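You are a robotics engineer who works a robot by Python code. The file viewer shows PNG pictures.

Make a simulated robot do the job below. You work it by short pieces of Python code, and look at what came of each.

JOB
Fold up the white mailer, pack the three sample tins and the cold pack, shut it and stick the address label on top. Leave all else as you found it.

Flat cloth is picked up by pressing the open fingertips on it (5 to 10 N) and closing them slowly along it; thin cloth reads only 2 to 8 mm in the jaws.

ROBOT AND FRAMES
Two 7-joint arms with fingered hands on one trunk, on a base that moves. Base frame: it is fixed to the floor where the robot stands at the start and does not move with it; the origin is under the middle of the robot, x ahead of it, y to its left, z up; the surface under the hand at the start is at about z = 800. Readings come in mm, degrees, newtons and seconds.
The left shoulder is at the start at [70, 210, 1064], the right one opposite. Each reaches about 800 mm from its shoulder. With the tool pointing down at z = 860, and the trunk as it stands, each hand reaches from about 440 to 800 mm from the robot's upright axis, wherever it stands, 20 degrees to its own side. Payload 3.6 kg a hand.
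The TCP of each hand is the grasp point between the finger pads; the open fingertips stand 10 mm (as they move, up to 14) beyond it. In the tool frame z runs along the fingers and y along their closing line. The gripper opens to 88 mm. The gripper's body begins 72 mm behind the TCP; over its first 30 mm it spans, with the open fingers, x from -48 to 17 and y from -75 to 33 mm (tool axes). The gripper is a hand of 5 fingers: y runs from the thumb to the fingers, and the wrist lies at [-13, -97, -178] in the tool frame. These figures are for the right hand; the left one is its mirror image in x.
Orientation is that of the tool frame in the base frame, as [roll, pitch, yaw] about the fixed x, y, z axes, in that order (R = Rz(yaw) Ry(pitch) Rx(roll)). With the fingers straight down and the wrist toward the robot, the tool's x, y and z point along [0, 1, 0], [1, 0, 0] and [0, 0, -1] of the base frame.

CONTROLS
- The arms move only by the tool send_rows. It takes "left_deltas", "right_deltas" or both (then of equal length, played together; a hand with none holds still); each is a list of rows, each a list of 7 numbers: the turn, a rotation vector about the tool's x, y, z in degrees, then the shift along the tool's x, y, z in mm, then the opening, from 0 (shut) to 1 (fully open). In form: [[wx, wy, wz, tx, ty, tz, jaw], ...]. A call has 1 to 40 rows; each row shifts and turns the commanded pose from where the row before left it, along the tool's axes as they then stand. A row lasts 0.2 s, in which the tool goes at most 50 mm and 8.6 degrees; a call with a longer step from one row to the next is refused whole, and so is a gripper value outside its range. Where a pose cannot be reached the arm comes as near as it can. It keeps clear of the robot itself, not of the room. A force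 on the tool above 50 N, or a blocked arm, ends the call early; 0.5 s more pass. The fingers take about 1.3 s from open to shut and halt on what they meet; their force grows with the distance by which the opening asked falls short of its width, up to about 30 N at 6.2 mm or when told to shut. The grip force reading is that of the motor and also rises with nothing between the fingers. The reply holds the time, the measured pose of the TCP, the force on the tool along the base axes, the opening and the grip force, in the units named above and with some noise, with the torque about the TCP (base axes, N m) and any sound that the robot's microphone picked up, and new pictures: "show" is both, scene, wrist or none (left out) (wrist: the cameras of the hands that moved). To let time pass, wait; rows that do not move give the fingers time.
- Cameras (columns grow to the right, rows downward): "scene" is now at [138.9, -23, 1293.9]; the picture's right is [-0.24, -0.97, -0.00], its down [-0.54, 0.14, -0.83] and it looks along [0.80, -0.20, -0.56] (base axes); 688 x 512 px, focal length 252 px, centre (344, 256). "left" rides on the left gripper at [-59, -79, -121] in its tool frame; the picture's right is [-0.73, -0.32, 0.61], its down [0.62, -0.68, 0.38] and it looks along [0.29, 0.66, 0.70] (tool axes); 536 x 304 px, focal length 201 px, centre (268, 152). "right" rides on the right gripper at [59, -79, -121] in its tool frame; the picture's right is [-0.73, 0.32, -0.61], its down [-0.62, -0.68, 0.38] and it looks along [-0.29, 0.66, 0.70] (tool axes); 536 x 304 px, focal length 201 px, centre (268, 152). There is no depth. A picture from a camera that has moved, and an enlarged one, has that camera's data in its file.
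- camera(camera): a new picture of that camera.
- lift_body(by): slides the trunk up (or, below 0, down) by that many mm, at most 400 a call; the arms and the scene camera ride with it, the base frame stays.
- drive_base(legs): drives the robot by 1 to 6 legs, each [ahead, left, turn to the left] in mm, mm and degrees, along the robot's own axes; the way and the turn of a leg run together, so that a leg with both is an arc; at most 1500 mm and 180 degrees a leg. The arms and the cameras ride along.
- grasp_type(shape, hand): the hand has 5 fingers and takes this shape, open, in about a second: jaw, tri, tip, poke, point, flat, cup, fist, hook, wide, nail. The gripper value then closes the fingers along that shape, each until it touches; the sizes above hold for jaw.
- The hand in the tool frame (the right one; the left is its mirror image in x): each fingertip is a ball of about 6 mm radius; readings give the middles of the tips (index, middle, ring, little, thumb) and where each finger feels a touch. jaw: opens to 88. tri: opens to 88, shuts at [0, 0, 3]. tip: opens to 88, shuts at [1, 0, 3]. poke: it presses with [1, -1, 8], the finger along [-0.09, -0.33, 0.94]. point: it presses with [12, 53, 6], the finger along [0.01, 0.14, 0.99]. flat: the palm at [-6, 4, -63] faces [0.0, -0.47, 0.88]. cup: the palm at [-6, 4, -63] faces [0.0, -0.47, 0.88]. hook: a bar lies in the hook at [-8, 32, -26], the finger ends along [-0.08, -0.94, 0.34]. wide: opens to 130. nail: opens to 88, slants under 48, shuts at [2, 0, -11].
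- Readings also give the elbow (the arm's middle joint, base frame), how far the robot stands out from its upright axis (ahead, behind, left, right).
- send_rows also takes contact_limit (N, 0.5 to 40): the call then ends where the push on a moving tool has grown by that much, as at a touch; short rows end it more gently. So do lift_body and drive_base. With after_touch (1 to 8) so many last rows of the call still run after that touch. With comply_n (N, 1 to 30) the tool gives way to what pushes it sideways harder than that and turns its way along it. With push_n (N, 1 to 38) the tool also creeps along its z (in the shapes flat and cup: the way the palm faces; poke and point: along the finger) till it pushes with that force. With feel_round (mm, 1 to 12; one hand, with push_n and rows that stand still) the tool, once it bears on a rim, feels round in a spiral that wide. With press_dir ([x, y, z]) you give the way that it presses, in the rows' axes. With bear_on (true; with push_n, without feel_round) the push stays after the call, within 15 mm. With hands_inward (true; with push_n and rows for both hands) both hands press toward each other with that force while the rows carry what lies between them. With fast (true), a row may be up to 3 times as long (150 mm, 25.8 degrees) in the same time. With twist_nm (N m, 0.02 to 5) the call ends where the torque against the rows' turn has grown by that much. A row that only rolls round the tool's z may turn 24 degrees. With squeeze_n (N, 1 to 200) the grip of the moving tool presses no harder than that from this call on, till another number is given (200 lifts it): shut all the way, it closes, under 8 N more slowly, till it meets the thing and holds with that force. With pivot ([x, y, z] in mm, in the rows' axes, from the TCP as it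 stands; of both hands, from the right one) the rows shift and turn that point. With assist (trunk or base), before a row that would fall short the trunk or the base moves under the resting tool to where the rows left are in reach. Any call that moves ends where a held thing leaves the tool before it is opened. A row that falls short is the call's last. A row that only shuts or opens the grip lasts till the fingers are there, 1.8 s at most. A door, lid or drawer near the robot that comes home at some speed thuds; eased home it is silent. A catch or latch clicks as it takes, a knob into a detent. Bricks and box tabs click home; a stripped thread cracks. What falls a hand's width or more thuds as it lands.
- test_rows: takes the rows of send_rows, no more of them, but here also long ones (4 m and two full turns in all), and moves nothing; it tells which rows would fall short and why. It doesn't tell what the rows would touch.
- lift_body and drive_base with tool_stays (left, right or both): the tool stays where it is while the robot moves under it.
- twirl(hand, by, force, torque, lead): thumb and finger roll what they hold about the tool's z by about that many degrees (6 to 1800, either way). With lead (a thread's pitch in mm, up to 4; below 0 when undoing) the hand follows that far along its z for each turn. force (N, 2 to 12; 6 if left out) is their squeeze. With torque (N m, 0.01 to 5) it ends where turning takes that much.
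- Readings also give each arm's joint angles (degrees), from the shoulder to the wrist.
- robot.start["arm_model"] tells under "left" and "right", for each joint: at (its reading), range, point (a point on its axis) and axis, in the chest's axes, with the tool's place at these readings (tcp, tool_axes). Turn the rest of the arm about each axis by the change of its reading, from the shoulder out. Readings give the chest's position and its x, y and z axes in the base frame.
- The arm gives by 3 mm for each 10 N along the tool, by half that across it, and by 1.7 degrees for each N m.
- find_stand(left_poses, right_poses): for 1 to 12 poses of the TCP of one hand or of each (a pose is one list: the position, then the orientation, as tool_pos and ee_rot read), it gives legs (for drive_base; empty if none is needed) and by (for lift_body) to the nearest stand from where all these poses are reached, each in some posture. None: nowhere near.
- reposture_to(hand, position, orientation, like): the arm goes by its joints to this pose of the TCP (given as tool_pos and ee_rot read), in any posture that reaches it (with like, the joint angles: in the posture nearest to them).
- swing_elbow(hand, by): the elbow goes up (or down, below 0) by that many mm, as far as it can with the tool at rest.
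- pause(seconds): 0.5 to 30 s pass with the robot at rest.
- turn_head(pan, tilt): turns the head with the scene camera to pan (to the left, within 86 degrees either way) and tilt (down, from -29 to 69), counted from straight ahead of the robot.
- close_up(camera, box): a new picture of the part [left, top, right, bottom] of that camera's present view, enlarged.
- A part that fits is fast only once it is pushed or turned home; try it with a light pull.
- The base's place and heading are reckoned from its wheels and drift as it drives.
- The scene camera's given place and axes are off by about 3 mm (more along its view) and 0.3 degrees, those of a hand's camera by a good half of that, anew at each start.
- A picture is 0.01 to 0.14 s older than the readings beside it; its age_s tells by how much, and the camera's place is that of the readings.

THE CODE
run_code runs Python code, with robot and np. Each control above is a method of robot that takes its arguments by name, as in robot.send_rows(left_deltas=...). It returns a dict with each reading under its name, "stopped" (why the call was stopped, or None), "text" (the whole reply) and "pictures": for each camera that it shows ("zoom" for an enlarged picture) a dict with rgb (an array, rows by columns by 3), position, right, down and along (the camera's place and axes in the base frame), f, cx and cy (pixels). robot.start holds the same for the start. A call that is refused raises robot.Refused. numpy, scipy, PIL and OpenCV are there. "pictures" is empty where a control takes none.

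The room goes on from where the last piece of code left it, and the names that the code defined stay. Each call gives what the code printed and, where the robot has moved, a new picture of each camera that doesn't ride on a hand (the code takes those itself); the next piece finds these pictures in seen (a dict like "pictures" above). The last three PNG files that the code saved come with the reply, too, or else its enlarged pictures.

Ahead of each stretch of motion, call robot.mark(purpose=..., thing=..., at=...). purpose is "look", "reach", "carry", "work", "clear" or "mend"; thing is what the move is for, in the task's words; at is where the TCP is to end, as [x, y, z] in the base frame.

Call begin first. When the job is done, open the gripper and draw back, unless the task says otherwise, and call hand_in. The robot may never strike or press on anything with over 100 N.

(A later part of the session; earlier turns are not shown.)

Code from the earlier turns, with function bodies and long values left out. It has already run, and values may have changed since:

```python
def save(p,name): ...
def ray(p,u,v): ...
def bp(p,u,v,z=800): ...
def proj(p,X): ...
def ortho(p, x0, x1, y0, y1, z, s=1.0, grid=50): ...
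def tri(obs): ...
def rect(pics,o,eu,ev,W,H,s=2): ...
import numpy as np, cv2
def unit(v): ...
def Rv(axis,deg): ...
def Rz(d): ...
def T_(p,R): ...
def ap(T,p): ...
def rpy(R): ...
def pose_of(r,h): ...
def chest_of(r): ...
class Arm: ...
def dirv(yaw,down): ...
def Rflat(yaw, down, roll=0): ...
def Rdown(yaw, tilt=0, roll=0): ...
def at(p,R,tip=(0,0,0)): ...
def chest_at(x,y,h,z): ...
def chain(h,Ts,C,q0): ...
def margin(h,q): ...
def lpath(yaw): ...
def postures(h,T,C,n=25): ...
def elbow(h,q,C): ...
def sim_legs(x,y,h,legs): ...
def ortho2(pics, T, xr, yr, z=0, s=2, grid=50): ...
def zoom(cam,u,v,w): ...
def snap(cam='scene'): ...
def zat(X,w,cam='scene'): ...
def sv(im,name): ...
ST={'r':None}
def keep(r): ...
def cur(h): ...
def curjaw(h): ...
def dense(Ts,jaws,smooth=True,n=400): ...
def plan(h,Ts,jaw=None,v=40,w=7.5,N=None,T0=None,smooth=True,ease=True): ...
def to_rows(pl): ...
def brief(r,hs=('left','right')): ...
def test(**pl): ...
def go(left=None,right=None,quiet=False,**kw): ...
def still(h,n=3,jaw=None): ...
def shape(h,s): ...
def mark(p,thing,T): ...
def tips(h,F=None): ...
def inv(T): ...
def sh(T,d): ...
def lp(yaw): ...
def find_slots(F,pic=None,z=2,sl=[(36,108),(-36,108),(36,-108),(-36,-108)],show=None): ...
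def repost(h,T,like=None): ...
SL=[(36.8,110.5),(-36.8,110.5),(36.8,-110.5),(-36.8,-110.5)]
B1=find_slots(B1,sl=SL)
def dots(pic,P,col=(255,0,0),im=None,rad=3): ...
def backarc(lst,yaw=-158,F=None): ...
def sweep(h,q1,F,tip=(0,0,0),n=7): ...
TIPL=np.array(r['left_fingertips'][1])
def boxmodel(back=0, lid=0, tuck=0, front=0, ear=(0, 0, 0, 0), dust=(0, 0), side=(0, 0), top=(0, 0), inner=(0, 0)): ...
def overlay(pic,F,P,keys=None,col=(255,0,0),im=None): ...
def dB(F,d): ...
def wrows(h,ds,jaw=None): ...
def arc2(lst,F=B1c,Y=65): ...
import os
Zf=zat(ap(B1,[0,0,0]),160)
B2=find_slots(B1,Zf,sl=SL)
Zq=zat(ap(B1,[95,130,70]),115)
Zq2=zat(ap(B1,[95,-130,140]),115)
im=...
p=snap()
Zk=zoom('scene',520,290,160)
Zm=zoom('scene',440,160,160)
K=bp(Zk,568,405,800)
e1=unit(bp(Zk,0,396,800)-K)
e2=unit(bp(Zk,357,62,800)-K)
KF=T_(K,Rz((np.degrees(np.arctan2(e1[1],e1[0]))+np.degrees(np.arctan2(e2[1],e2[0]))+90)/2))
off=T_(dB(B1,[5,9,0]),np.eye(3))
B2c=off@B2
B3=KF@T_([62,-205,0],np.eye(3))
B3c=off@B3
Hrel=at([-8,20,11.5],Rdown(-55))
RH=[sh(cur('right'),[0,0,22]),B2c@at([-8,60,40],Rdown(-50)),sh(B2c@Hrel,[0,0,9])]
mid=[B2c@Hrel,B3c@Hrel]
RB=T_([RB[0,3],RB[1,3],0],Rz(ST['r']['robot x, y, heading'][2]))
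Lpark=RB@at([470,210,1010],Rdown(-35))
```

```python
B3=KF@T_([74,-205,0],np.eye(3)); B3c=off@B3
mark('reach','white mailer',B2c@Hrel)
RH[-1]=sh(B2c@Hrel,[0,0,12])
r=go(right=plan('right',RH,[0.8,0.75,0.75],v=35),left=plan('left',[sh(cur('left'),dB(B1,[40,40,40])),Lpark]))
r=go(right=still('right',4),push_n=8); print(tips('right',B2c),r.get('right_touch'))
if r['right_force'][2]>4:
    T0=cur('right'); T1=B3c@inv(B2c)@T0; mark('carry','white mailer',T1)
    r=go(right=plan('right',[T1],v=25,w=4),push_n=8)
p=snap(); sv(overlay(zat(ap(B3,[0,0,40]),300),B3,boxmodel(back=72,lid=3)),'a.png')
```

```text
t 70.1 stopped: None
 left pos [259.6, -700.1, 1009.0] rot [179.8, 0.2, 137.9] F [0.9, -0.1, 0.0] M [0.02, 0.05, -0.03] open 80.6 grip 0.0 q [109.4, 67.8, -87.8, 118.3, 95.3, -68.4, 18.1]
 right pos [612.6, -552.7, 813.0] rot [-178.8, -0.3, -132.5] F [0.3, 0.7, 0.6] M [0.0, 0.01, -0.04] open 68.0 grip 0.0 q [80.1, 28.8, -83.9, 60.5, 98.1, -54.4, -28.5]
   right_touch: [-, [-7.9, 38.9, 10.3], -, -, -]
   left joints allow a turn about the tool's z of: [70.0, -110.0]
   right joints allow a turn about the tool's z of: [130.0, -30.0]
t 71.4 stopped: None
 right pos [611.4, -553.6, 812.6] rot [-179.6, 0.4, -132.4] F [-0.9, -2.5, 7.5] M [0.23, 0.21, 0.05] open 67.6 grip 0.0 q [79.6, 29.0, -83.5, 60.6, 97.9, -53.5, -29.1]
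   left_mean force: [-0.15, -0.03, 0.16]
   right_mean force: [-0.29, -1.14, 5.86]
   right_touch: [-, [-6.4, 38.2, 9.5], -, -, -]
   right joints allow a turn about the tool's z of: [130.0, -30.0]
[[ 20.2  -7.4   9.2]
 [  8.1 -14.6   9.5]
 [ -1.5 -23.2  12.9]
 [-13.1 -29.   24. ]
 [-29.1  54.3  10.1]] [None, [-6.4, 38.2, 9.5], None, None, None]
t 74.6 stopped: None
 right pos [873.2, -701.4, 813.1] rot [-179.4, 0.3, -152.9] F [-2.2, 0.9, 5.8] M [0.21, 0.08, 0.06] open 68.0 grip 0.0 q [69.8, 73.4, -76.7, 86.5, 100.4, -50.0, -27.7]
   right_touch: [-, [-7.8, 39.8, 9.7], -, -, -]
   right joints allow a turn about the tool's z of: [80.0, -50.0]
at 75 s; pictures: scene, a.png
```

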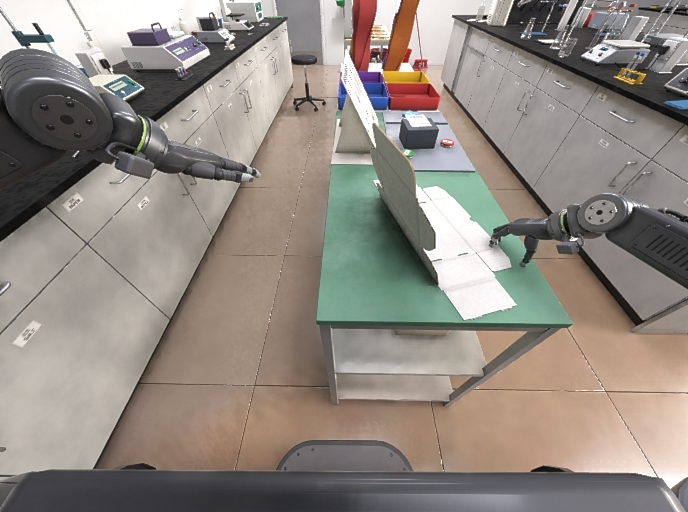

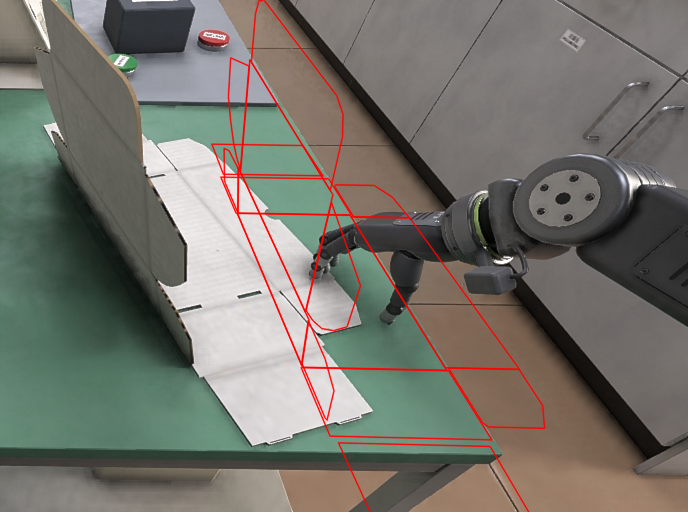

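```python
Zs=zat(ap(B3,[0,0,40]),300)
a=bp(Zs,192,308,802); b=bp(Zs,248,295,802); ex=unit(a-b); Rg=Rz(np.degrees(np.arctan2(ex[1],ex[0])))
Bg=T_((a+b)/2-Rg@[0,110.5,2],Rg)
B2=find_slots(Bg,sl=SL,show='a.png'); B2=find_slots(B2,sl=SL); print(ap(inv(KF),B2[:3,3]),rpy((inv(KF)@B2)[:3,:3]))
B2c=off@B2; print(tips('right',B2c))
mark('mend','white mailer',B2c@at([-10,10,30],Rdown(-70)))
Tu=B2c@at([-12,10,45],Rdown(-68))
r=go(right=plan('right',[sh(cur('right'),[0,0,20]),Tu],1.0,v=35))
r=shape('right','wide'); print(tips('right',B2c))
sv(zat(cur('right')[:3,3]+[0,0,30],115),'b.png')
```

```text
code15:14: RuntimeWarning: invalid value encountered in scalar divide
  t=obs.mean(0)-Rz(th)[:2,:2]@mod.mean(0); print('slots',obs.tolist().__len__(),t,round(th,2),'scale',round(np.linalg.norm(a)/np.linalg.norm(b),4))
slots 1 [ 0.7 -0. ] 0.0 scale nan
slots 1 [-0.1  0. ] 0.0 scale nan
[ 236.8 -277.7    0. ] [ 0.   0.  17.4]
[[-117.3  105.4    9.6]
 [-130.1  100.7    8.7]
 [-142.8   96.7   13.2]
 [-155.3   92.3   25. ]
 [-146.3  179.    10.7]]
t 76.6 stopped: None
 right pos [733.9, -590.9, 842.8] rot [-179.3, 0.4, -149.2] F [0.0, 0.1, 0.0] M [0.02, 0.0, -0.03] open 82.0 grip 0.0 q [77.5, 48.2, -77.1, 76.0, 88.4, -55.6, -13.1]
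   right joints allow a turn about the tool's z of: [120.0, -40.0]
wide [[5.4, 70.4, -12.0], [-10.2, 69.8, -11.7], [-23.9, 70.5, -12.5], [-38.3, 63.6, -30.4], [-1.2, -70.0, -12.4]] 128.9
[[ 17.5 -53.8  53.8]
 [  2.8 -59.   53.6]
 [ -9.6 -64.7  54.5]
 [-25.4 -63.8  72.6]
 [-40.5  74.2  55.7]]
at 78 s; pictures: scene, a.png, b.png
```

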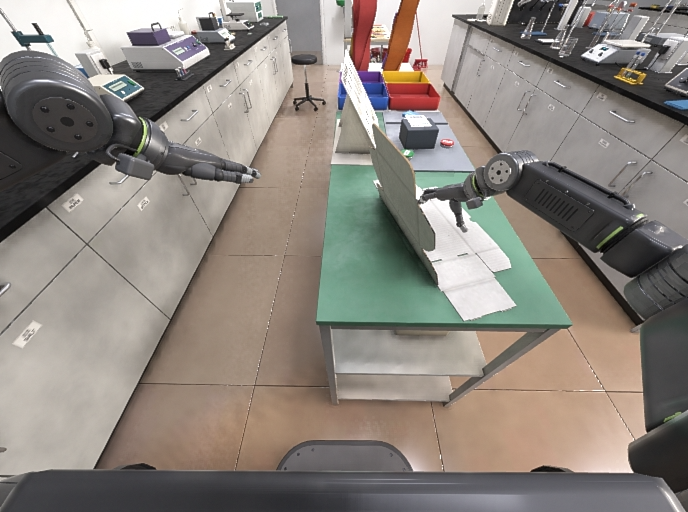

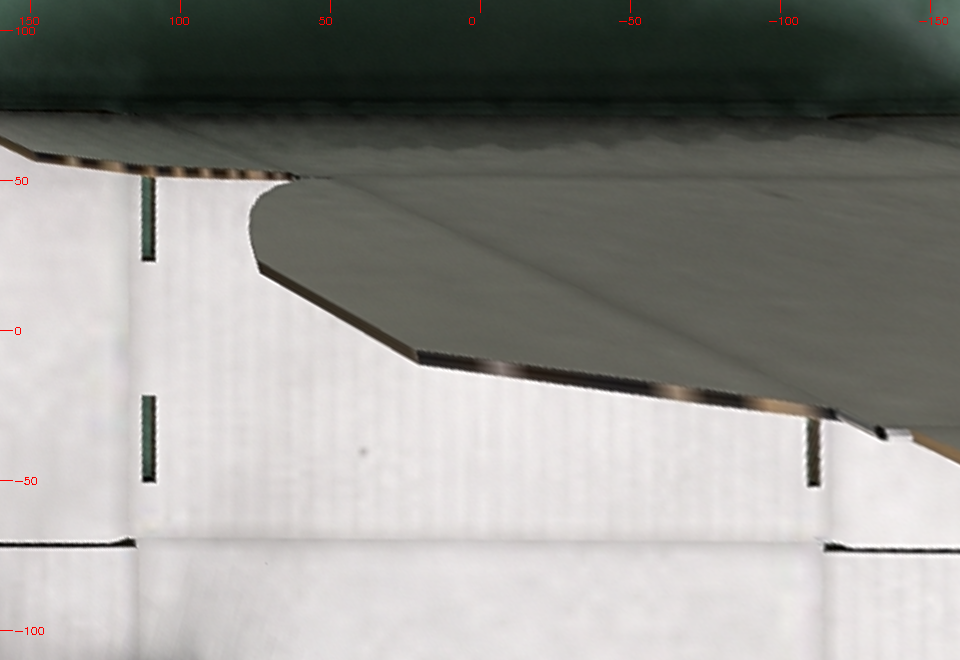

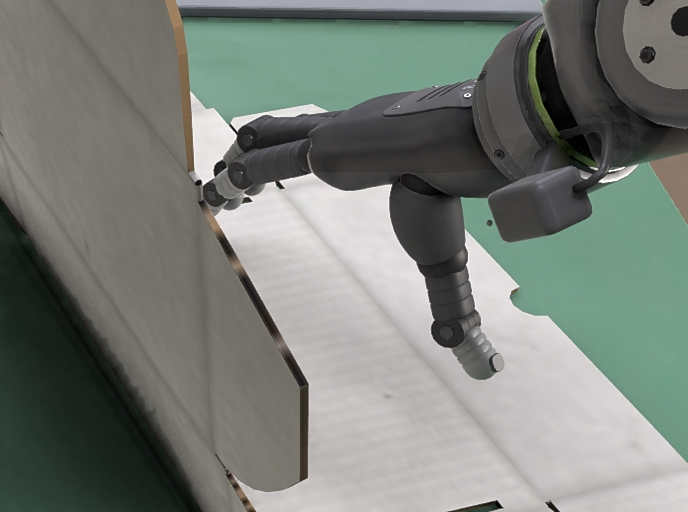

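```python
B2=B2@T_([0,110,0],Rz(-0.4))@T_([0,-110,0],np.eye(3)); B2c=off@B2
T0=B2c@at([-8,10,1],Rdown(-68))
r=go(right=plan('right',[T0],v=20),quiet=True)
r=go(right=still('right',5),push_n=8); print(tips('right',B2c),r['right_fingertips'])
T0=cur('right'); T1=B3c@inv(B2c)@T0; mark('carry','white mailer',T1)
pl=plan('right',[T1],v=20,w=3); n=len(pl[0]); print(n)
r=go(right=to_rows(pl)[:4],push_n=8)
Bexp=inv(off)@cur('right')@inv(T0)@B2c
sv(overlay(zat(ap(Bexp,[0,0,40]),260),Bexp,boxmodel(back=72,lid=3)),'a.png')
```

```text
t 80.3 stopped: None
 right pos [728.7, -592.9, 795.5] rot [179.4, -0.5, -149.4] F [1.2, -2.6, 8.3] M [0.28, 0.11, -0.06] open 129.9 grip 0.2 q [71.7, 47.2, -76.8, 74.5, 87.5, -49.7, -14.7]
   left_mean force: [0.05, 0.07, 0.09]
   right_mean force: [0.61, -1.06, 4.82]
   right_touch: [-, [-8.2, 75.3, -7.1], -, -, [-0.2, -70.9, -7.3]]
   right joints allow a turn about the tool's z of: [130.0, -50.0]
[[ 22.3 -53.3   8. ]
 [ 11.1 -59.6   8.2]
 [ -2.4 -65.   10.3]
 [-19.7 -62.4  26.2]
 [-33.9  76.9   8.3]] [[3.9, 70.6, -11.7], [-8.9, 72.3, -12.0], [-23.4, 72.3, -14.2], [-38.3, 63.6, -30.4], [0.3, -71.1, -13.5]]
11
t 81.8 stopped: None
 right pos [783.7, -629.2, 794.5] rot [179.3, -0.4, -155.7] F [-1.8, 1.2, 7.3] M [0.27, 0.06, 0.1] open 130.3 grip 0.1 q [69.0, 57.8, -75.5, 82.5, 85.9, -47.9, -10.0]
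   right_touch: [-, [-9.0, 76.5, -6.1], -, -, [0.2, -71.4, -7.9]]
   right joints allow a turn about the tool's z of: [130.0, -50.0]
at 82 s; pictures: scene, a.png
```

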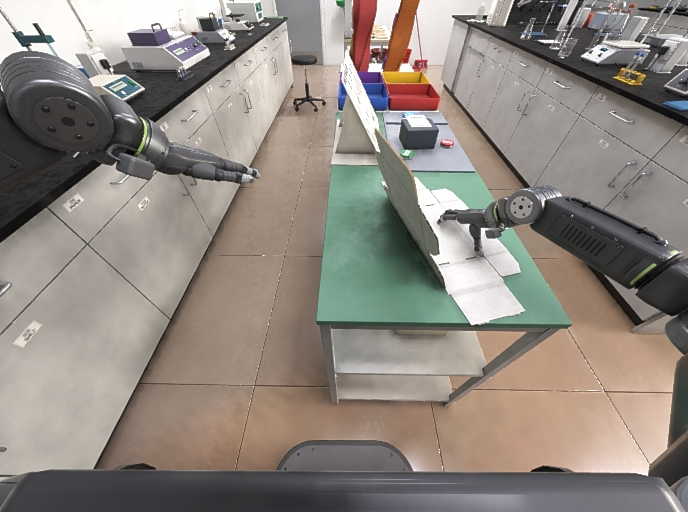

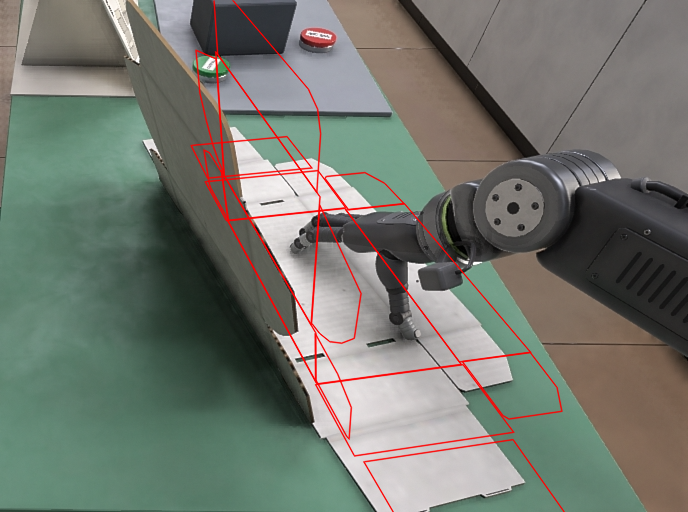

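```python
def pose2(pic,pa,pb,ma,mb,z=802):
    a=bp(pic,*pa,z); b=bp(pic,*pb,z); ma=np.array(ma,float); mb=np.array(mb,float)
    th=np.degrees(np.arctan2(*(a-b)[[1,0]])-np.arctan2(*(ma-mb)[[1,0]])); R=Rz(th)
    c=(a+b)/2-R@np.r_[(ma+mb)/2,0]; print('len',np.linalg.norm(a-b).round(1),np.linalg.norm(ma-mb).round(1)); return T_([c[0],c[1],800],R)
Zs=zat(ap(Bexp,[0,0,40]),260)
B2=pose2(Zs,(381,342),(272,203),(-36.8,110.5),(-36.8,-110.5)); B2c=off@B2
print(ap(inv(KF),B2[:3,3]),rpy((inv(KF)@B2)[:3,:3]))
d=ap(inv(KF),B2[:3,3])[0]-100; mv=dB(KF,[-d,0,0])
Rp=Rflat(-150,22)
LP=[B2c@at([190,30,95],Rflat(-150,20),TIPL),B2c@at([110,-12,24],Rp,TIPL),B2c@at([82,-14,18],Rp,TIPL)]; LP.append(sh(LP[-1],mv))
Rpark=RB@at([430,-400,960],Rdown(25))
test(left=plan('left',LP)); test(right=plan('right',[sh(cur('right'),[0,0,50]),Rpark]))
print(d,ap(inv(KF),Rpark[:3,3]))
```

```text
len 220.1 221.0
[ 216.2 -269.3    0. ] [ 0.   0.  15.7]
every row is in reach
left fingertips at the last pose, as now bent (base frame): [[773.0, -627.0, 821.0], [769.0, -606.0, 818.0], [749.0, -598.0, 817.0], [724.0, -594.0, 829.0], [760.0, -668.0, 835.0]]
every row is in reach
right fingertips at the last pose, as now bent (base frame): [[836.0, -747.0, 971.0], [848.0, -740.0, 970.0], [862.0, -736.0, 972.0], [878.0, -739.0, 988.0], [884.0, -879.0, 972.0]]
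116.20352073176082 [ 63.7 -61.8 160. ]
at 82 s; pictures: scene, 161_zoom.png
```

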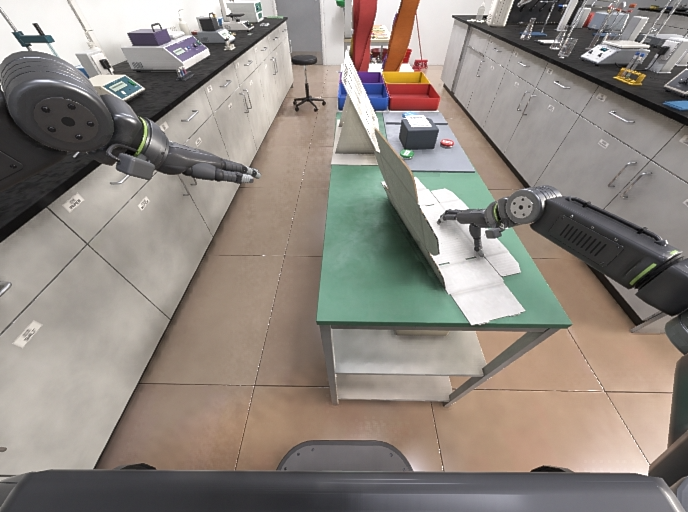

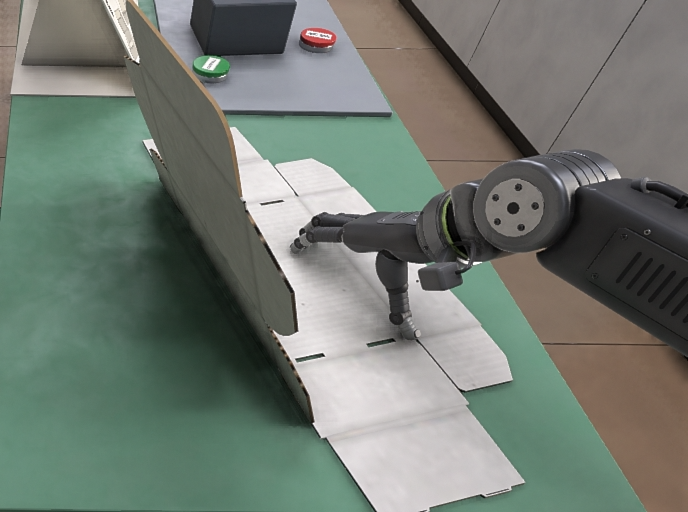

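```python
Rpark=RB@at([400,-480,960],Rdown(25))
mark('reach','white mailer',LP[2])
r=go(left=plan('left',LP[:2]),right=plan('right',[sh(cur('right'),[0,0,45]),Rpark]))
mark('carry','white mailer',LP[3])
r=go(left=plan('left',LP[2:],v=18))
Bexp=sh(B2,mv)
Zs=zat(ap(Bexp,[0,0,40]),260); sv(overlay(Zs,Bexp,boxmodel(back=72,lid=3)),'a.png')
```

```text
t 84.6 stopped: None
 left pos [564.8, -657.0, 798.1] rot [174.0, -0.2, 127.4] F [0.0, -0.2, 0.1] M [-0.02, -0.01, 0.03] open 80.6 grip 0.0 q [83.9, 17.0, -98.7, 89.8, 56.3, -43.5, 41.9]
 right pos [936.8, -850.2, 959.9] rot [-179.7, 0.1, -162.0] F [-0.9, 0.0, 0.2] M [-0.01, 0.03, 0.02] open 130.2 grip 0.1 q [79.3, 102.8, -66.6, 105.0, 109.3, -67.5, -22.9]
   left joints allow a turn about the tool's z of: [80.0, -110.0]
   right joints allow a turn about the tool's z of: [60.0, -20.0]
t 87.9 stopped: None
 left pos [705.3, -665.8, 791.5] rot [173.9, -0.2, 127.4] F [0.5, -0.3, 0.4] M [0.03, 0.02, 0.02] open 80.6 grip 0.1 q [79.3, -10.1, -94.9, 59.5, 58.1, -44.3, 36.3]
   left joints allow a turn about the tool's z of: [40.0, -40.0]
at 88 s; pictures: scene, a.png
```

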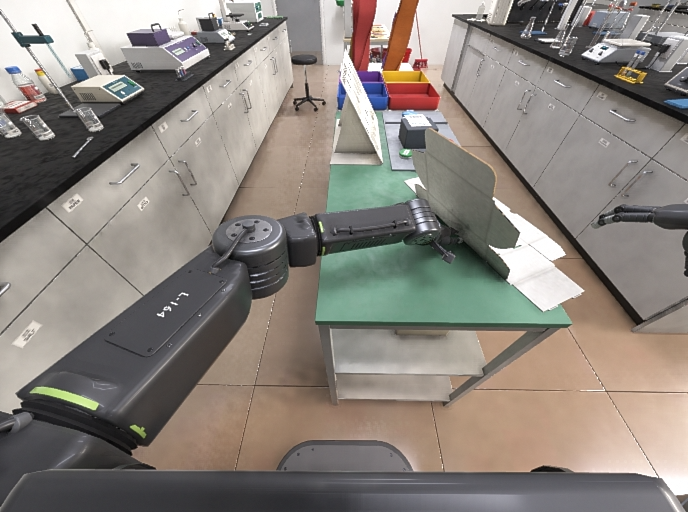

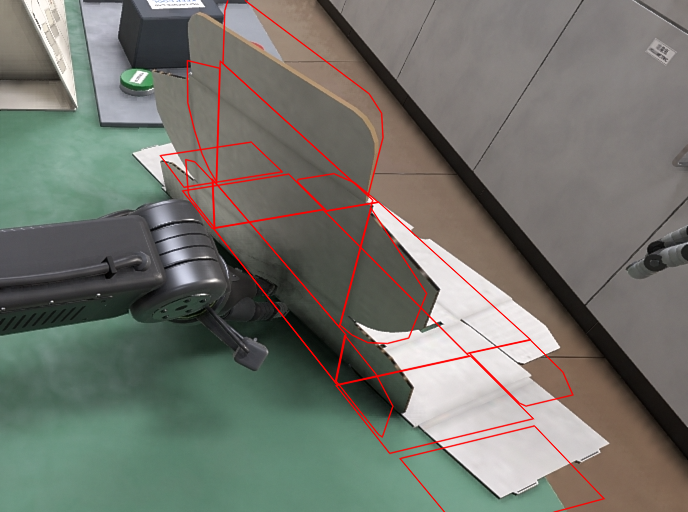

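```python
B2=pose2(Zs,(500,497),(133,153),(64.5,270),(64.5,-270))
BK=inv(KF)@B2; print(BK[:3,3],rpy(BK[:3,:3]))
for n,p_ in dict(fw_top_l=(-142,114),fw_top_m=(-142,0),fw_top_r=(-142,-114),base_fl=(-70,117),sl_ft=(-65,270),sl_bt=(65,270),sl_fm=(-71,192),sr_ft=(-65,-270)).items(): print(n,ap(BK,[*p_,0]))
print('robot in K',(inv(KF)@RB)[:3,3],rpy((inv(KF)@RB)[:3,:3]))
for ang in (20,30,40):
    print(ang,ap(BK,600*dirv(180-ang,0)),rpy(BK[:3,:3])[2]-ang)
sv(overlay(Zs,B2,boxmodel(back=72,lid=3)),'a.png')
```

```text
len 538.7 540.0
[  99.1 -297.9    0. ] [ 0.   0.  24.5]
fw_top_l [ -77.4 -252.9    0. ]
fw_top_m [ -30.2 -356.7    0. ]
fw_top_r [  17.  -460.5    0. ]
base_fl [ -13.1 -220.4    0. ]
sl_ft [-71.9 -79.    0. ]
sl_bt [ 46.4 -25.2   0. ]
sl_fm [ -45.1 -152.5    0. ]
sr_ft [ 151.7 -570.6    0. ]
robot in K [ 452.2  378.6 -800. ] [  0.    0.  -88.5]
20 [-499.1 -344.6    0. ] 4.460442428143814
30 [-498.1 -240.     0. ] -5.539557571856186
40 [-479.  -137.2    0. ] -15.539557571856186
at 88 s; pictures: a.png
```

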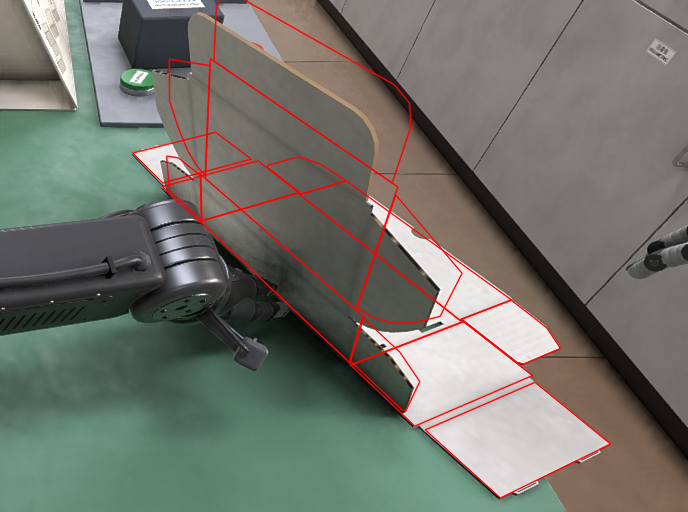

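```python
Lpark=RB@at([450,200,1135],Rdown(-35))
pl=plan('left',[sh(cur('left'),dB(B2,[110,40,50])),RB@at([470,120,1010],Rdown(-45)),Lpark]); t=test(left=pl)
mark('clear','white mailer',Lpark)
if 'every row' in t['text']:
    r=go(left=pl)
    goal=B2@T_(580*dirv(170,0),Rz(-10)); print('goal K',(inv(KF)@goal)[:3,3],rpy((inv(KF)@goal)[:3,:3]))
    legs=[[-25,-452,-1.5],[0,-650,90],[-5,-440,14.5]]
    x,y,h=sim_legs(*r['robot x, y, heading'],legs); print(ap(inv(KF),[x,y,800]),goal[:3,3],rpy(goal[:3,:3]))
```

```text
every row is in reach
left fingertips at the last pose, as now bent (base frame): [[328.0, -667.0, 1157.0], [318.0, -650.0, 1149.0], [299.0, -644.0, 1153.0], [275.0, -644.0, 1167.0], [324.0, -709.0, 1175.0]]
t 92.5 stopped: None
 left pos [267.0, -722.6, 1136.9] rot [179.9, 0.3, 138.3] F [-0.3, -1.2, 1.1] M [0.01, -0.03, -0.02] open 80.6 grip 0.1 q [136.8, 59.9, -99.1, 107.2, 112.6, -76.9, 16.4]
   left joints allow a turn about the tool's z of: [50.0, -80.0]
goal K [-462.6 -442.7    0. ] [ 0.   0.  14.5]
861 -1276 81.7 a,b 992 -1176
1330 -927 171.7 a,b 1421 -779
1343 -488 186.2 a,b 1387 -341
[-365.8 -452.5    0. ] [1437.5 -511.6  800. ] [   0.     0.  -173.9]
at 92 s; pictures: scene
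```

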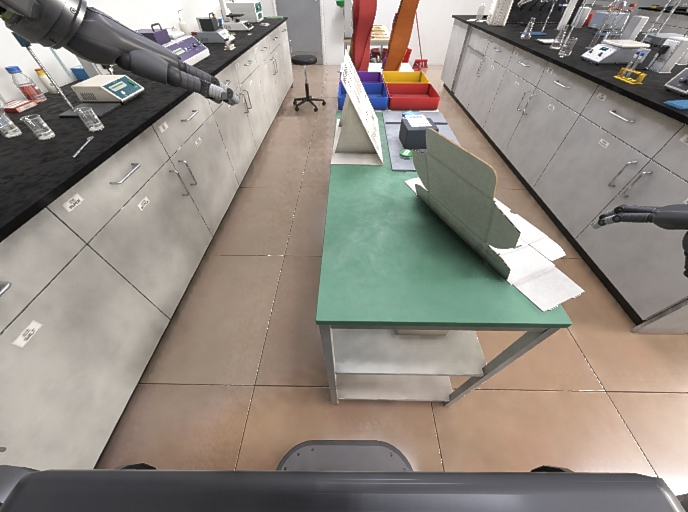

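```python
def solve_leg(x,y,h,gx,gy,gh):
    tu=(gh-h+180)%360-180; hs=np.radians(h+tu*(np.arange(100)+.5)/100); c,s=np.cos(hs).mean(),np.sin(hs).mean()
    a,l=np.linalg.solve([[c,-s],[s,c]],[gx-x,gy-y]); return [float(a),float(l),float(tu)]
legs=[[-25,-470,-1.5],[0,-690,90]]
x,y,h=sim_legs(*r['robot x, y, heading'],legs)
legs.append(solve_leg(x,y,h,goal[0,3],goal[1,3],rpy(goal[:3,:3])[2])); print(legs)
mark('reach','white mailer',goal@inv(RB)@cur('left'))
r=keep(robot.drive_base(legs=legs)); brief(r); print(r['robot x, y, heading'])
```

```text
879 -1279 81.7 a,b 1010 -1177
1377 -907 171.7 a,b 1466 -755
[[-25, -470, -1.5], [0, -690, 90], [-53.324432146002884, -397.9084466584949, 14.437980372430275]]
t 101.5 stopped: None
 left pos [990.4, -763.8, 1135.1] rot [-179.8, 0.3, -120.4] F [-0.3, 0.3, -0.5] M [-0.03, 0.02, -0.03] open 80.6 grip 0.0 q [136.7, 59.8, -99.1, 107.1, 112.5, -77.1, 16.3]
 right pos [986.3, -83.0, 961.5] rot [-179.4, 0.3, -60.7] F [-0.8, -0.6, -0.9] M [0.0, 0.02, 0.01] open 130.2 grip 0.1 q [81.3, 102.5, -68.7, 105.0, 108.5, -67.8, -22.7]
   cut short: leg 2
[1422.6, -530.3, -175.4]
at 101 s; pictures: scene
```

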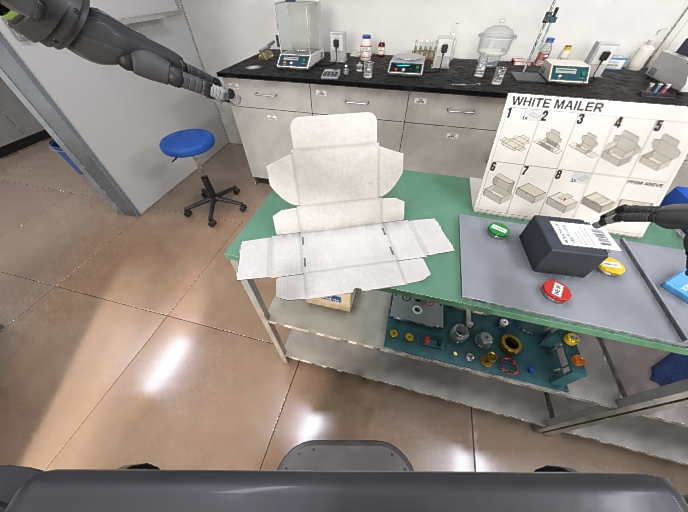

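```python
Zi=zoom('scene',580,160,215); sv(cv2.resize(np.asarray(Zi['rgb']).astype(np.uint8),None,fx=1.5,fy=1.5,interpolation=cv2.INTER_CUBIC),'a.png')
p=snap()
Bg=pose2(p,(237,277),(454,249),(-64.5,270),(-64.5,-270))
B2=find_slots(Bg,sl=SL); B2=find_slots(B2,sl=SL)
Zs=zat(ap(B2,[20,0,60]),280); im=overlay(Zs,B2,boxmodel(back=66,lid=2)); sv(im,'b.png')
sv(zoom('scene',585,270,205),'c.png')
C=chest_of(r); print('robot in B',ap(inv(B2),C[:3,3]),rpy((inv(B2)@C)[:3,:3]))
print(ap(inv(B2),bp(p,224,254,800)),ap(inv(B2),bp(p,460,302,800)),ap(inv(B2),bp(p,680,342,800)))
```

```text
len 537.2 540.0
slots 4 [-7.7  0.4] 0.43 scale 0.9965
slots 4 [-0.  0.] 0.02 scale 0.9962
robot in B [-573.   108.7  261.1] [ -0.    0.1 -10. ]
[ 27.6 309.2   0. ] [-206.1 -210.4    0. ] [-362.3 -584.4    0. ]
at 101 s; pictures: a.png, b.png, c.png
```

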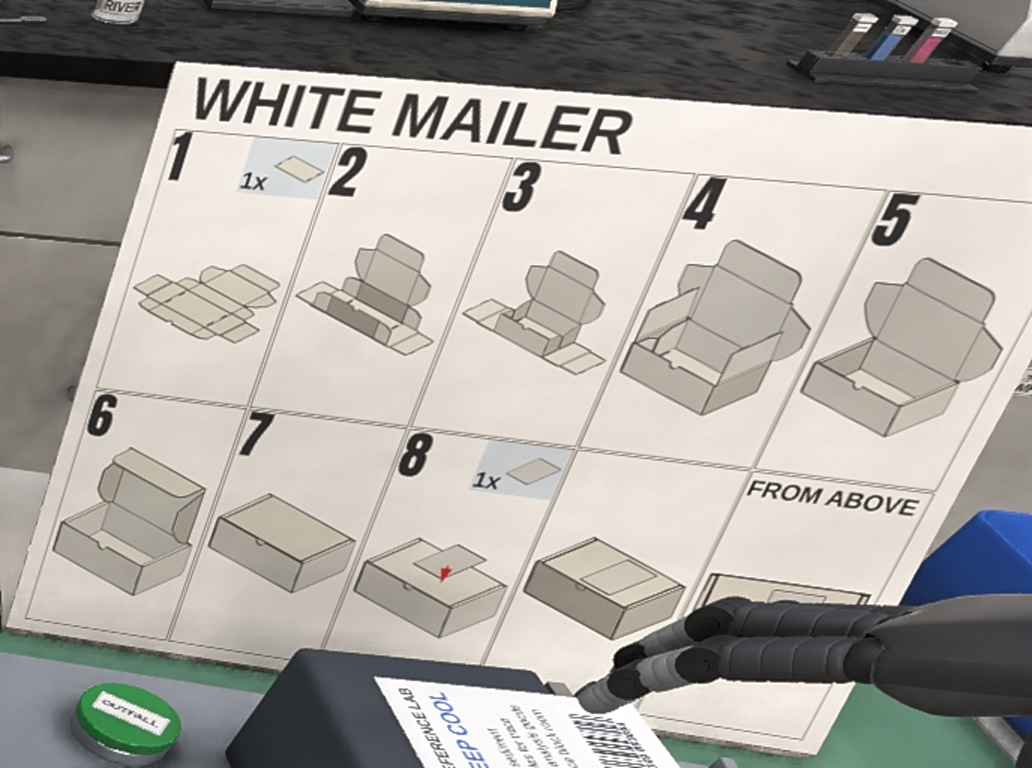

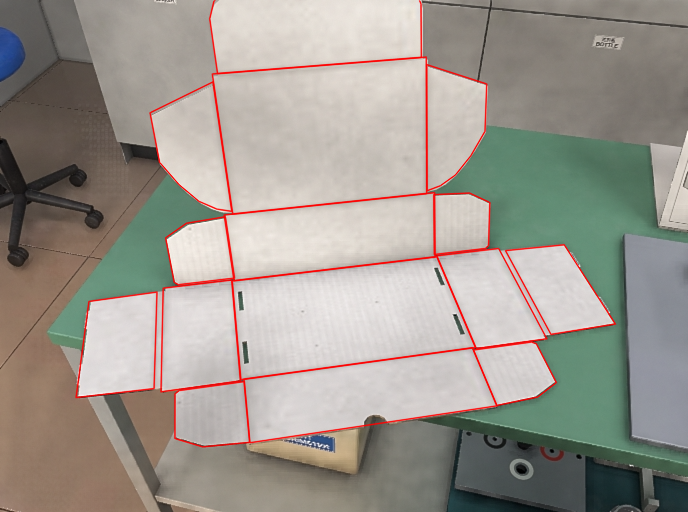

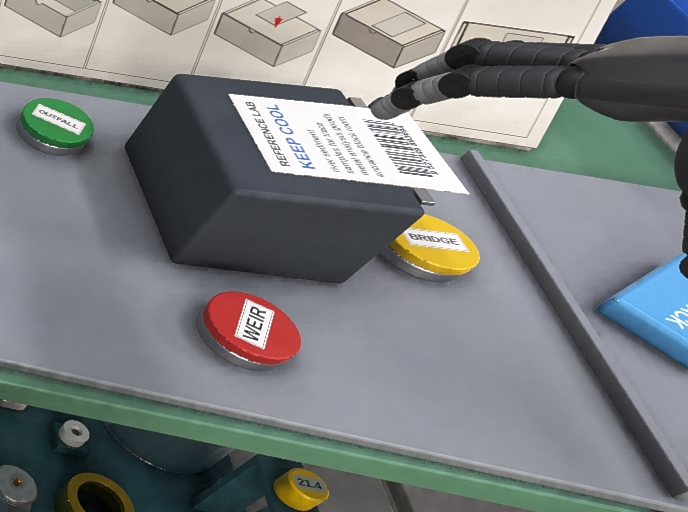

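```python
def robF():
    x,y,h=ST['r']['robot x, y, heading']; return T_([x,y,0],Rz(h))
def corr(F): return sh(F,robF()[:3,:3]@[-10,1.5,0])
B=corr(B2); TIPR=np.array([-8.5,88.6,-16])
print(ap(inv(B),cur('left')[:3,3]),ap(inv(B),cur('right')[:3,3]))
LH=[B@at([-10,100,150],Rdown(-68)),B@at([15,65,45],Rdown(-78)),B@at([15,65,19],Rdown(-78))]
def farc(lst,F):
    Ts=[]
    for ang,rr,dn,yaw,Y in lst:
        a=np.radians(ang); Ts.append(F@at([-70-rr*np.cos(a)-8*np.sin(a),Y,2+rr*np.sin(a)-8*np.cos(a)],Rflat(yaw,dn),TIPR))
    return Ts
RA=[B@at([-200,-130,110],Rflat(15,25),TIPR),B@at([-185,25,5],Rflat(5,0),TIPR),B@at([-165,40,-22],Rflat(0,-10),TIPR),B@at([-126,40,-20],Rflat(0,-10),TIPR)]
RBr=farc([(5,54,-10,0,40),(25,52,-6,0,38),(50,50,3,0,33),(75,49,13,2,26),(100,48,24,4,18),(120,48,33,6,12),(138,48,40,8,8)],B)
test(left=plan('left',LH)); test(right=plan('right',RA+RBr,v=35))
```

```text
[-85.9 226.8 335.1] [-252.  -433.5  161.5]
every row is in reach
left fingertips at the last pose, as now bent (base frame): [[826.0, -554.0, 841.0], [806.0, -557.0, 834.0], [794.0, -573.0, 836.0], [784.0, -595.0, 851.0], [863.0, -574.0, 859.0]]
right hand would fall short: row 6, 7, 8, 9, 10, 11, 12, 13, 14, 15, 16, 17, 18, 27 (row 6: joint 4 at its end (1 is at the shoulder); short by 4.0 mm and 0.0 degrees; another posture of the arm reaches the last pose; with assist the robot looks for a place from which the rows are in reach)
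right fingertips at the last pose, as now bent (base frame): [[914.0, -568.0, 840.0], [908.0, -555.0, 838.0], [901.0, -543.0, 841.0], [899.0, -527.0, 859.0], [1040.0, -510.0, 869.0]]
at 101 s; pictures: scene
```

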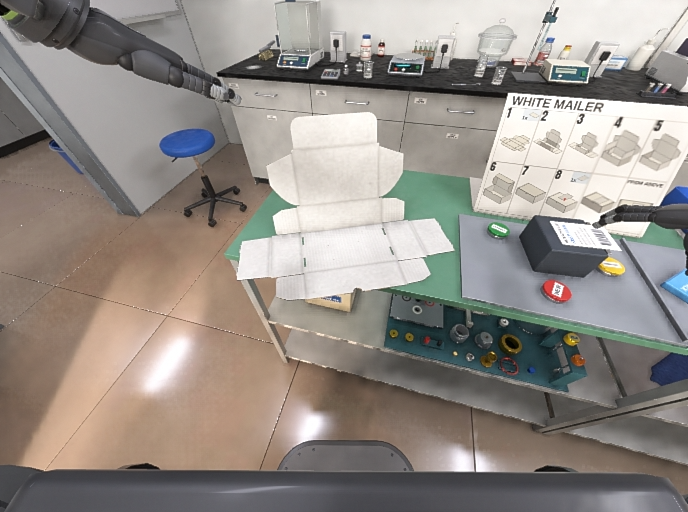

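```python
RA=[B@at([-215,-170,75],Rflat(42,10),TIPR),B@at([-195,-20,25],Rflat(32,0),TIPR),B@at([-178,30,-20],Rflat(25,-8),TIPR),B@at([-130,52,-20],Rflat(22,-10),TIPR)]
RBr=farc([(5,56,-10,22,52),(25,53,-6,21,50),(50,51,3,19,44),(75,49,13,16,36),(100,48,24,13,28),(120,48,31,11,22),(138,48,36,10,18)],B)
t=test(right=plan('right',RA+RBr,v=35))
C=chest_of(r); Ts=plan('right',RA+RBr,v=35)[0]
for T,(q,e,a) in list(zip(Ts,chain('right',Ts,C,r['right_joint angles'])))[::3]: print(ap(inv(B)@T,TIPR),q,round(e),elbow('right',q,inv(B)@C))
```

```text
right hand would fall short: row 11, 12, 13, 20, 21, 22 (row 11: joint 4 at its end (1 is at the shoulder); short by 35.0 mm and 3.0 degrees; another posture of the arm reaches the last pose; with assist the robot looks for a place from which the rows are in reach)
right fingertips at the last pose, as now bent (base frame): [[917.0, -577.0, 839.0], [910.0, -564.0, 837.0], [903.0, -552.0, 840.0], [901.0, -536.0, 858.0], [1042.0, -514.0, 858.0]]
[-164.1 -418.9  176.6] [ 72.8 102.7 -62.1 104.3 110.2 -65.9 -23.6] 0 [-621.8 -406.2  287.6]
[-189.1 -329.8  139. ] [ 73.9 108.9 -74.9 116.3 122.1 -52.6 -40.8] 0 [-651.8 -395.3  289.5]
[-210.9 -229.9   98.5] [ 82.1 110.1 -94.7 129.  123.6 -39.4 -52.2] 0 [-661.3 -392.3  270.5]
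[-213.6 -137.8   64.2] [ 67.  102.9 -97.6 140.3 108.1 -13.3 -43.8] 0 [-624.2 -406.3  274.4]
[-202.1  -50.7   38.6] [ 52.3  82.2 -98.8 142.  -25.5 -20.3  83.9] 21 [-533.2 -416.9  215.7]
[-184.3   15.   -11.3] [ 22.9  57.7 -84.3 136.3 -43.8 -44.6  83.2] 0 [-500.6 -365.7   89.4]
[-126.1   51.9    2.3] [ 20.9  42.  -75.8 128.5 -38.6 -49.1  74.5] 0 [-471.8 -310.5   33.8]
[-94.   37.4  45.8] [ 59.9  39.4 -89.  138.7   9.5 -78.1  74.6] 0 [-345.1 -320.6  134.5]
[-49.4  20.9  45.5] [ 102.8   29.4 -111.5  124.1   56.4  -64.5   85.2] 0 [-283.4 -285.   313.9]
at 101 s; pictures: scene
```

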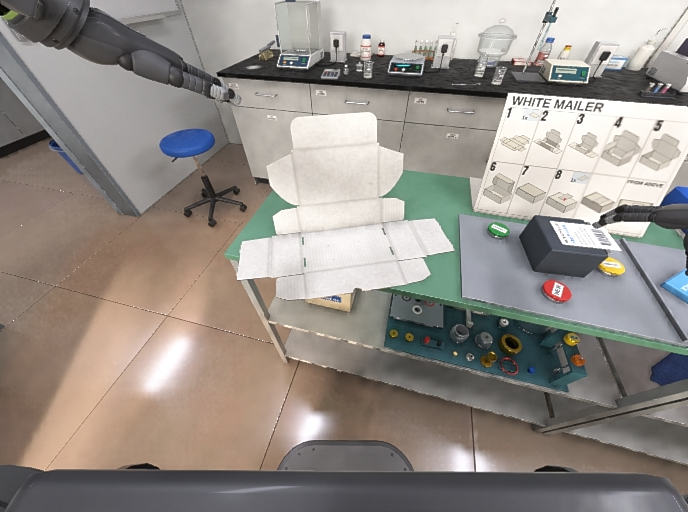

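```python
TH=np.array([0,-50,1.])
def fthumb(lst,F):
    Ts=[]
    for ang,rr,tilt,yaw,Y in lst:
        a=np.radians(ang); Ts.append(F@at([-70-rr*np.cos(a)-8*np.sin(a),Y,2+rr*np.sin(a)-8*np.cos(a)],Rdown(yaw,tilt),TH))
    return Ts
RA=[B@at([-215,-150,85],Rdown(25,30),TH),B@at([-178,0,25],Rdown(15,50),TH),B@at([-160,40,-12],Rdown(12,58),TH),B@at([-130,45,-24],Rdown(12,60),TH)]
RBr=fthumb([(0,58,60,12,45),(25,54,58,12,43),(50,51,55,11,35),(75,50,50,10,22),(100,49,45,9,8),(120,48,42,8,-5),(138,48,40,7,-15)],B)
t=test(right=plan('right',RA+RBr,v=35))
Ts=plan('right',RA+RBr,v=35)[0]
for T,(q,e,a) in list(zip(Ts,chain('right',Ts,C,r['right_joint angles'])))[::3]: print(ap(inv(B)@T,TH),q,round(e),elbow('right',q,inv(B)@C))
```

```text
right hand would fall short: row 10, 11, 12, 13, 14, 15, 16 (row 10: joint 4 at its end (1 is at the shoulder); short by 35.0 mm and 4.0 degrees; another posture of the arm reaches the last pose; with assist the robot looks for a place from which the rows are in reach)
right fingertips at the last pose, as now bent (base frame): [[810.0, -575.0, 927.0], [803.0, -563.0, 927.0], [799.0, -549.0, 929.0], [809.0, -529.0, 938.0], [909.0, -531.0, 837.0]]
[-300.4 -446.3  161. ] [ 72.8 102.7 -62.1 104.3 110.2 -65.9 -23.6] 0 [-621.8 -406.2  287.6]
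[-277.6 -368.2  146.9] [ 68.  104.1 -61.1 117.7 112.2 -52.6 -18.7] 0 [-626.4 -404.1  293.9]
[-250.  -272.4  122.2] [ 65.4 101.3 -64.2 132.5  98.1 -34.5  -2.9] 0 [-611.7 -409.   287.9]
[-222.1 -174.8   92.7] [ 61.9  89.4 -69.7 142.   47.9 -26.7  41. ] 5 [-555.2 -419.5  256.7]
[-197.1  -73.2   59.2] [ 58.2  66.2 -82.3 142.   -8.6 -43.7  80.8] 24 [-452.3 -399.9  186.3]
[-168.9   22.9    5.9] [ 23.4  37.3 -69.4 134.1 -47.1 -57.1  74.8] 0 [-450.3 -293.9   26.9]
[-120.3   42.1   21.8] [ 22.   27.2 -60.9 126.3 -45.2 -51.4  68.4] 0 [-435.6 -249.     3.2]
[-50.9  -6.5  46.7] [ 34.6  24.  -49.4 118.2  -9.2 -59.4  48.9] 0 [-374.3 -246.7   34.3]
at 101 s; pictures: scene
```

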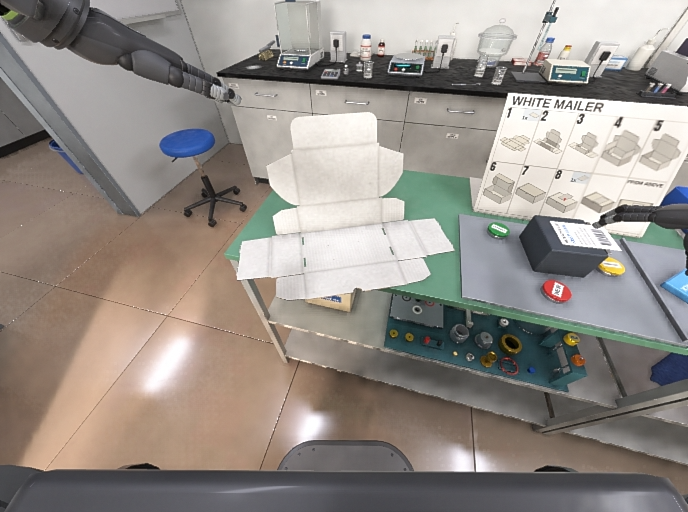

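```python
best=None
for yw,tl in ((12,55),(25,55),(35,55),(25,45)):
    RA=[B@at([-150,-170,80],Rdown(yw+10,20),TH),B@at([-150,5,32],Rdown(yw+4,tl-15),TH),B@at([-160,45,-2],Rdown(yw,tl-4),TH),B@at([-150,50,-20],Rdown(yw,tl),TH),B@at([-128,48,-20],Rdown(yw,tl),TH)]
    RBr=fthumb([(0,57,tl,yw,47),(25,54,tl,yw,43),(50,51,tl-3,yw-2,35),(75,50,tl-8,yw-4,22),(100,49,40,yw-6,8),(120,48,36,yw-8,-5),(138,48,33,yw-10,-15)],B)
    print(yw,tl); t=test(right=plan('right',RA+RBr,v=35))
    if best is None and 'every row' in t['text']: best=(RA,RBr)
```

```text
12 55
every row is in reach
right fingertips at the last pose, as now bent (base frame): [[798.0, -571.0, 917.0], [792.0, -558.0, 916.0], [789.0, -544.0, 919.0], [799.0, -526.0, 929.0], [910.0, -533.0, 840.0]]
25 55
every row is in reach
right fingertips at the last pose, as now bent (base frame): [[807.0, -590.0, 917.0], [799.0, -578.0, 916.0], [792.0, -566.0, 919.0], [798.0, -545.0, 929.0], [908.0, -527.0, 840.0]]
35 55
every row is in reach
right fingertips at the last pose, as now bent (base frame): [[817.0, -603.0, 917.0], [807.0, -593.0, 916.0], [799.0, -582.0, 919.0], [801.0, -561.0, 929.0], [905.0, -524.0, 840.0]]
25 45
every row is in reach
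right fingertips at the last pose, as now bent (base frame): [[807.0, -590.0, 917.0], [799.0, -579.0, 916.0], [792.0, -566.0, 919.0], [798.0, -546.0, 929.0], [908.0, -528.0, 840.0]]
at 101 s; pictures: scene
```

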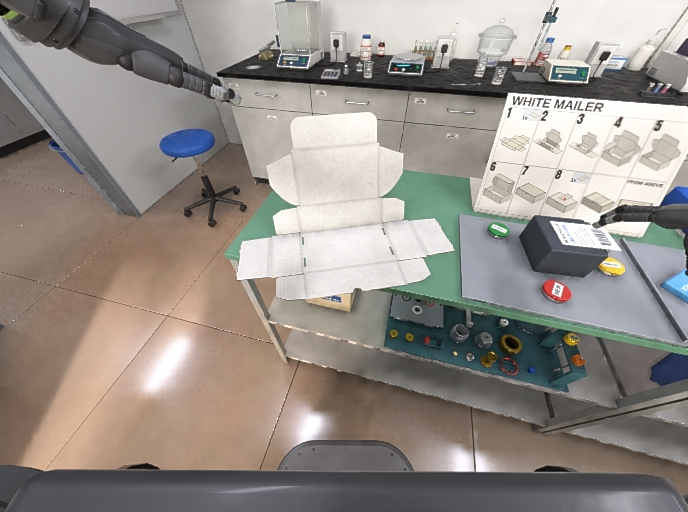

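```python
RA,RBr=best
LH=[B@at([-10,105,150],Rdown(-68)),B@at([15,70,45],Rdown(-78)),B@at([15,70,19],Rdown(-78))]
mark('reach','white mailer',LH[-1])
shape('left','jaw'); shape('right','jaw')
r=go(left=plan('left',LH,[0.85,0.75,0.75],v=38),right=plan('right',RA[:2],v=38))
r=go(left=still('left',5),push_n=18,bear_on=True); print(tips('left',B))
pl_=snap('left'); pr_=snap('right')
sv(cv2.resize(overlay(pl_,B,boxmodel(back=66,lid=2)),None,fx=2,fy=2),'a.png'); sv(cv2.resize(overlay(pr_,B,boxmodel(back=66,lid=2)),None,fx=2,fy=2),'b.png')
Zs=zat(ap(B,[-20,0,30]),150); sv(dots(Zs,np.r_[tips('left'),tips('right')]),'c.png')
```

```text
jaw [[-5.1, 51.0, 1.9], [8.9, 53.3, 3.1], [22.8, 54.3, -0.9], [36.9, 49.6, -17.4], [-9.1, -44.5, 3.0]] 82.5
jaw [[5.3, 50.4, 1.6], [-8.1, 51.9, 3.4], [-22.9, 52.2, -0.6], [-36.1, 51.0, -18.1], [1.6, -51.0, 1.2]] 88.0
t 107.6 stopped: None
 left pos [850.3, -637.7, 819.8] rot [-180.0, 0.0, -153.6] F [0.2, -0.8, -0.1] M [0.0, 0.02, -0.01] open 66.6 grip 0.0 q [92.5, 33.0, -105.4, 82.3, 111.3, -42.2, -28.8]
 right pos [962.7, -554.0, 862.8] rot [140.2, -0.2, -59.5] F [0.4, -0.7, 0.3] M [0.0, -0.02, 0.01] open 81.3 grip 0.0 q [47.5, 41.2, -75.9, 136.1, -13.2, -65.8, 71.4]
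   left joints allow a turn about the tool's z of: [50.0, -20.0]
   right joints allow a turn about the tool's z of: [50.0, -100.0]
t 109.3 stopped: None
 left pos [851.3, -635.1, 811.4] rot [179.4, -0.4, -153.5] F [1.7, -1.3, 17.7] M [0.16, 0.16, -0.05] open 63.7 grip 0.1 q [91.0, 32.8, -104.9, 81.6, 110.7, -41.1, -29.6]
   left_mean force: [0.5, -0.17, 12.39]
   left_still pressing with: 18
   left_touch: [-, [7.2, 37.8, 8.6], -, -, [-1.9, -45.9, 7.7]]
   right_mean force: [0.07, 0.07, 0.0]
   left joints allow a turn about the tool's z of: [50.0, -10.0]
[[ 20.   28.    8.5]
 [ 33.6  32.3   8.9]
 [ 46.6  32.8  12.2]
 [ 59.8  37.7  23.4]
 [  8.4 108.    9.7]]
at 110 s; pictures: scene, a.png, b.png, c.png
```

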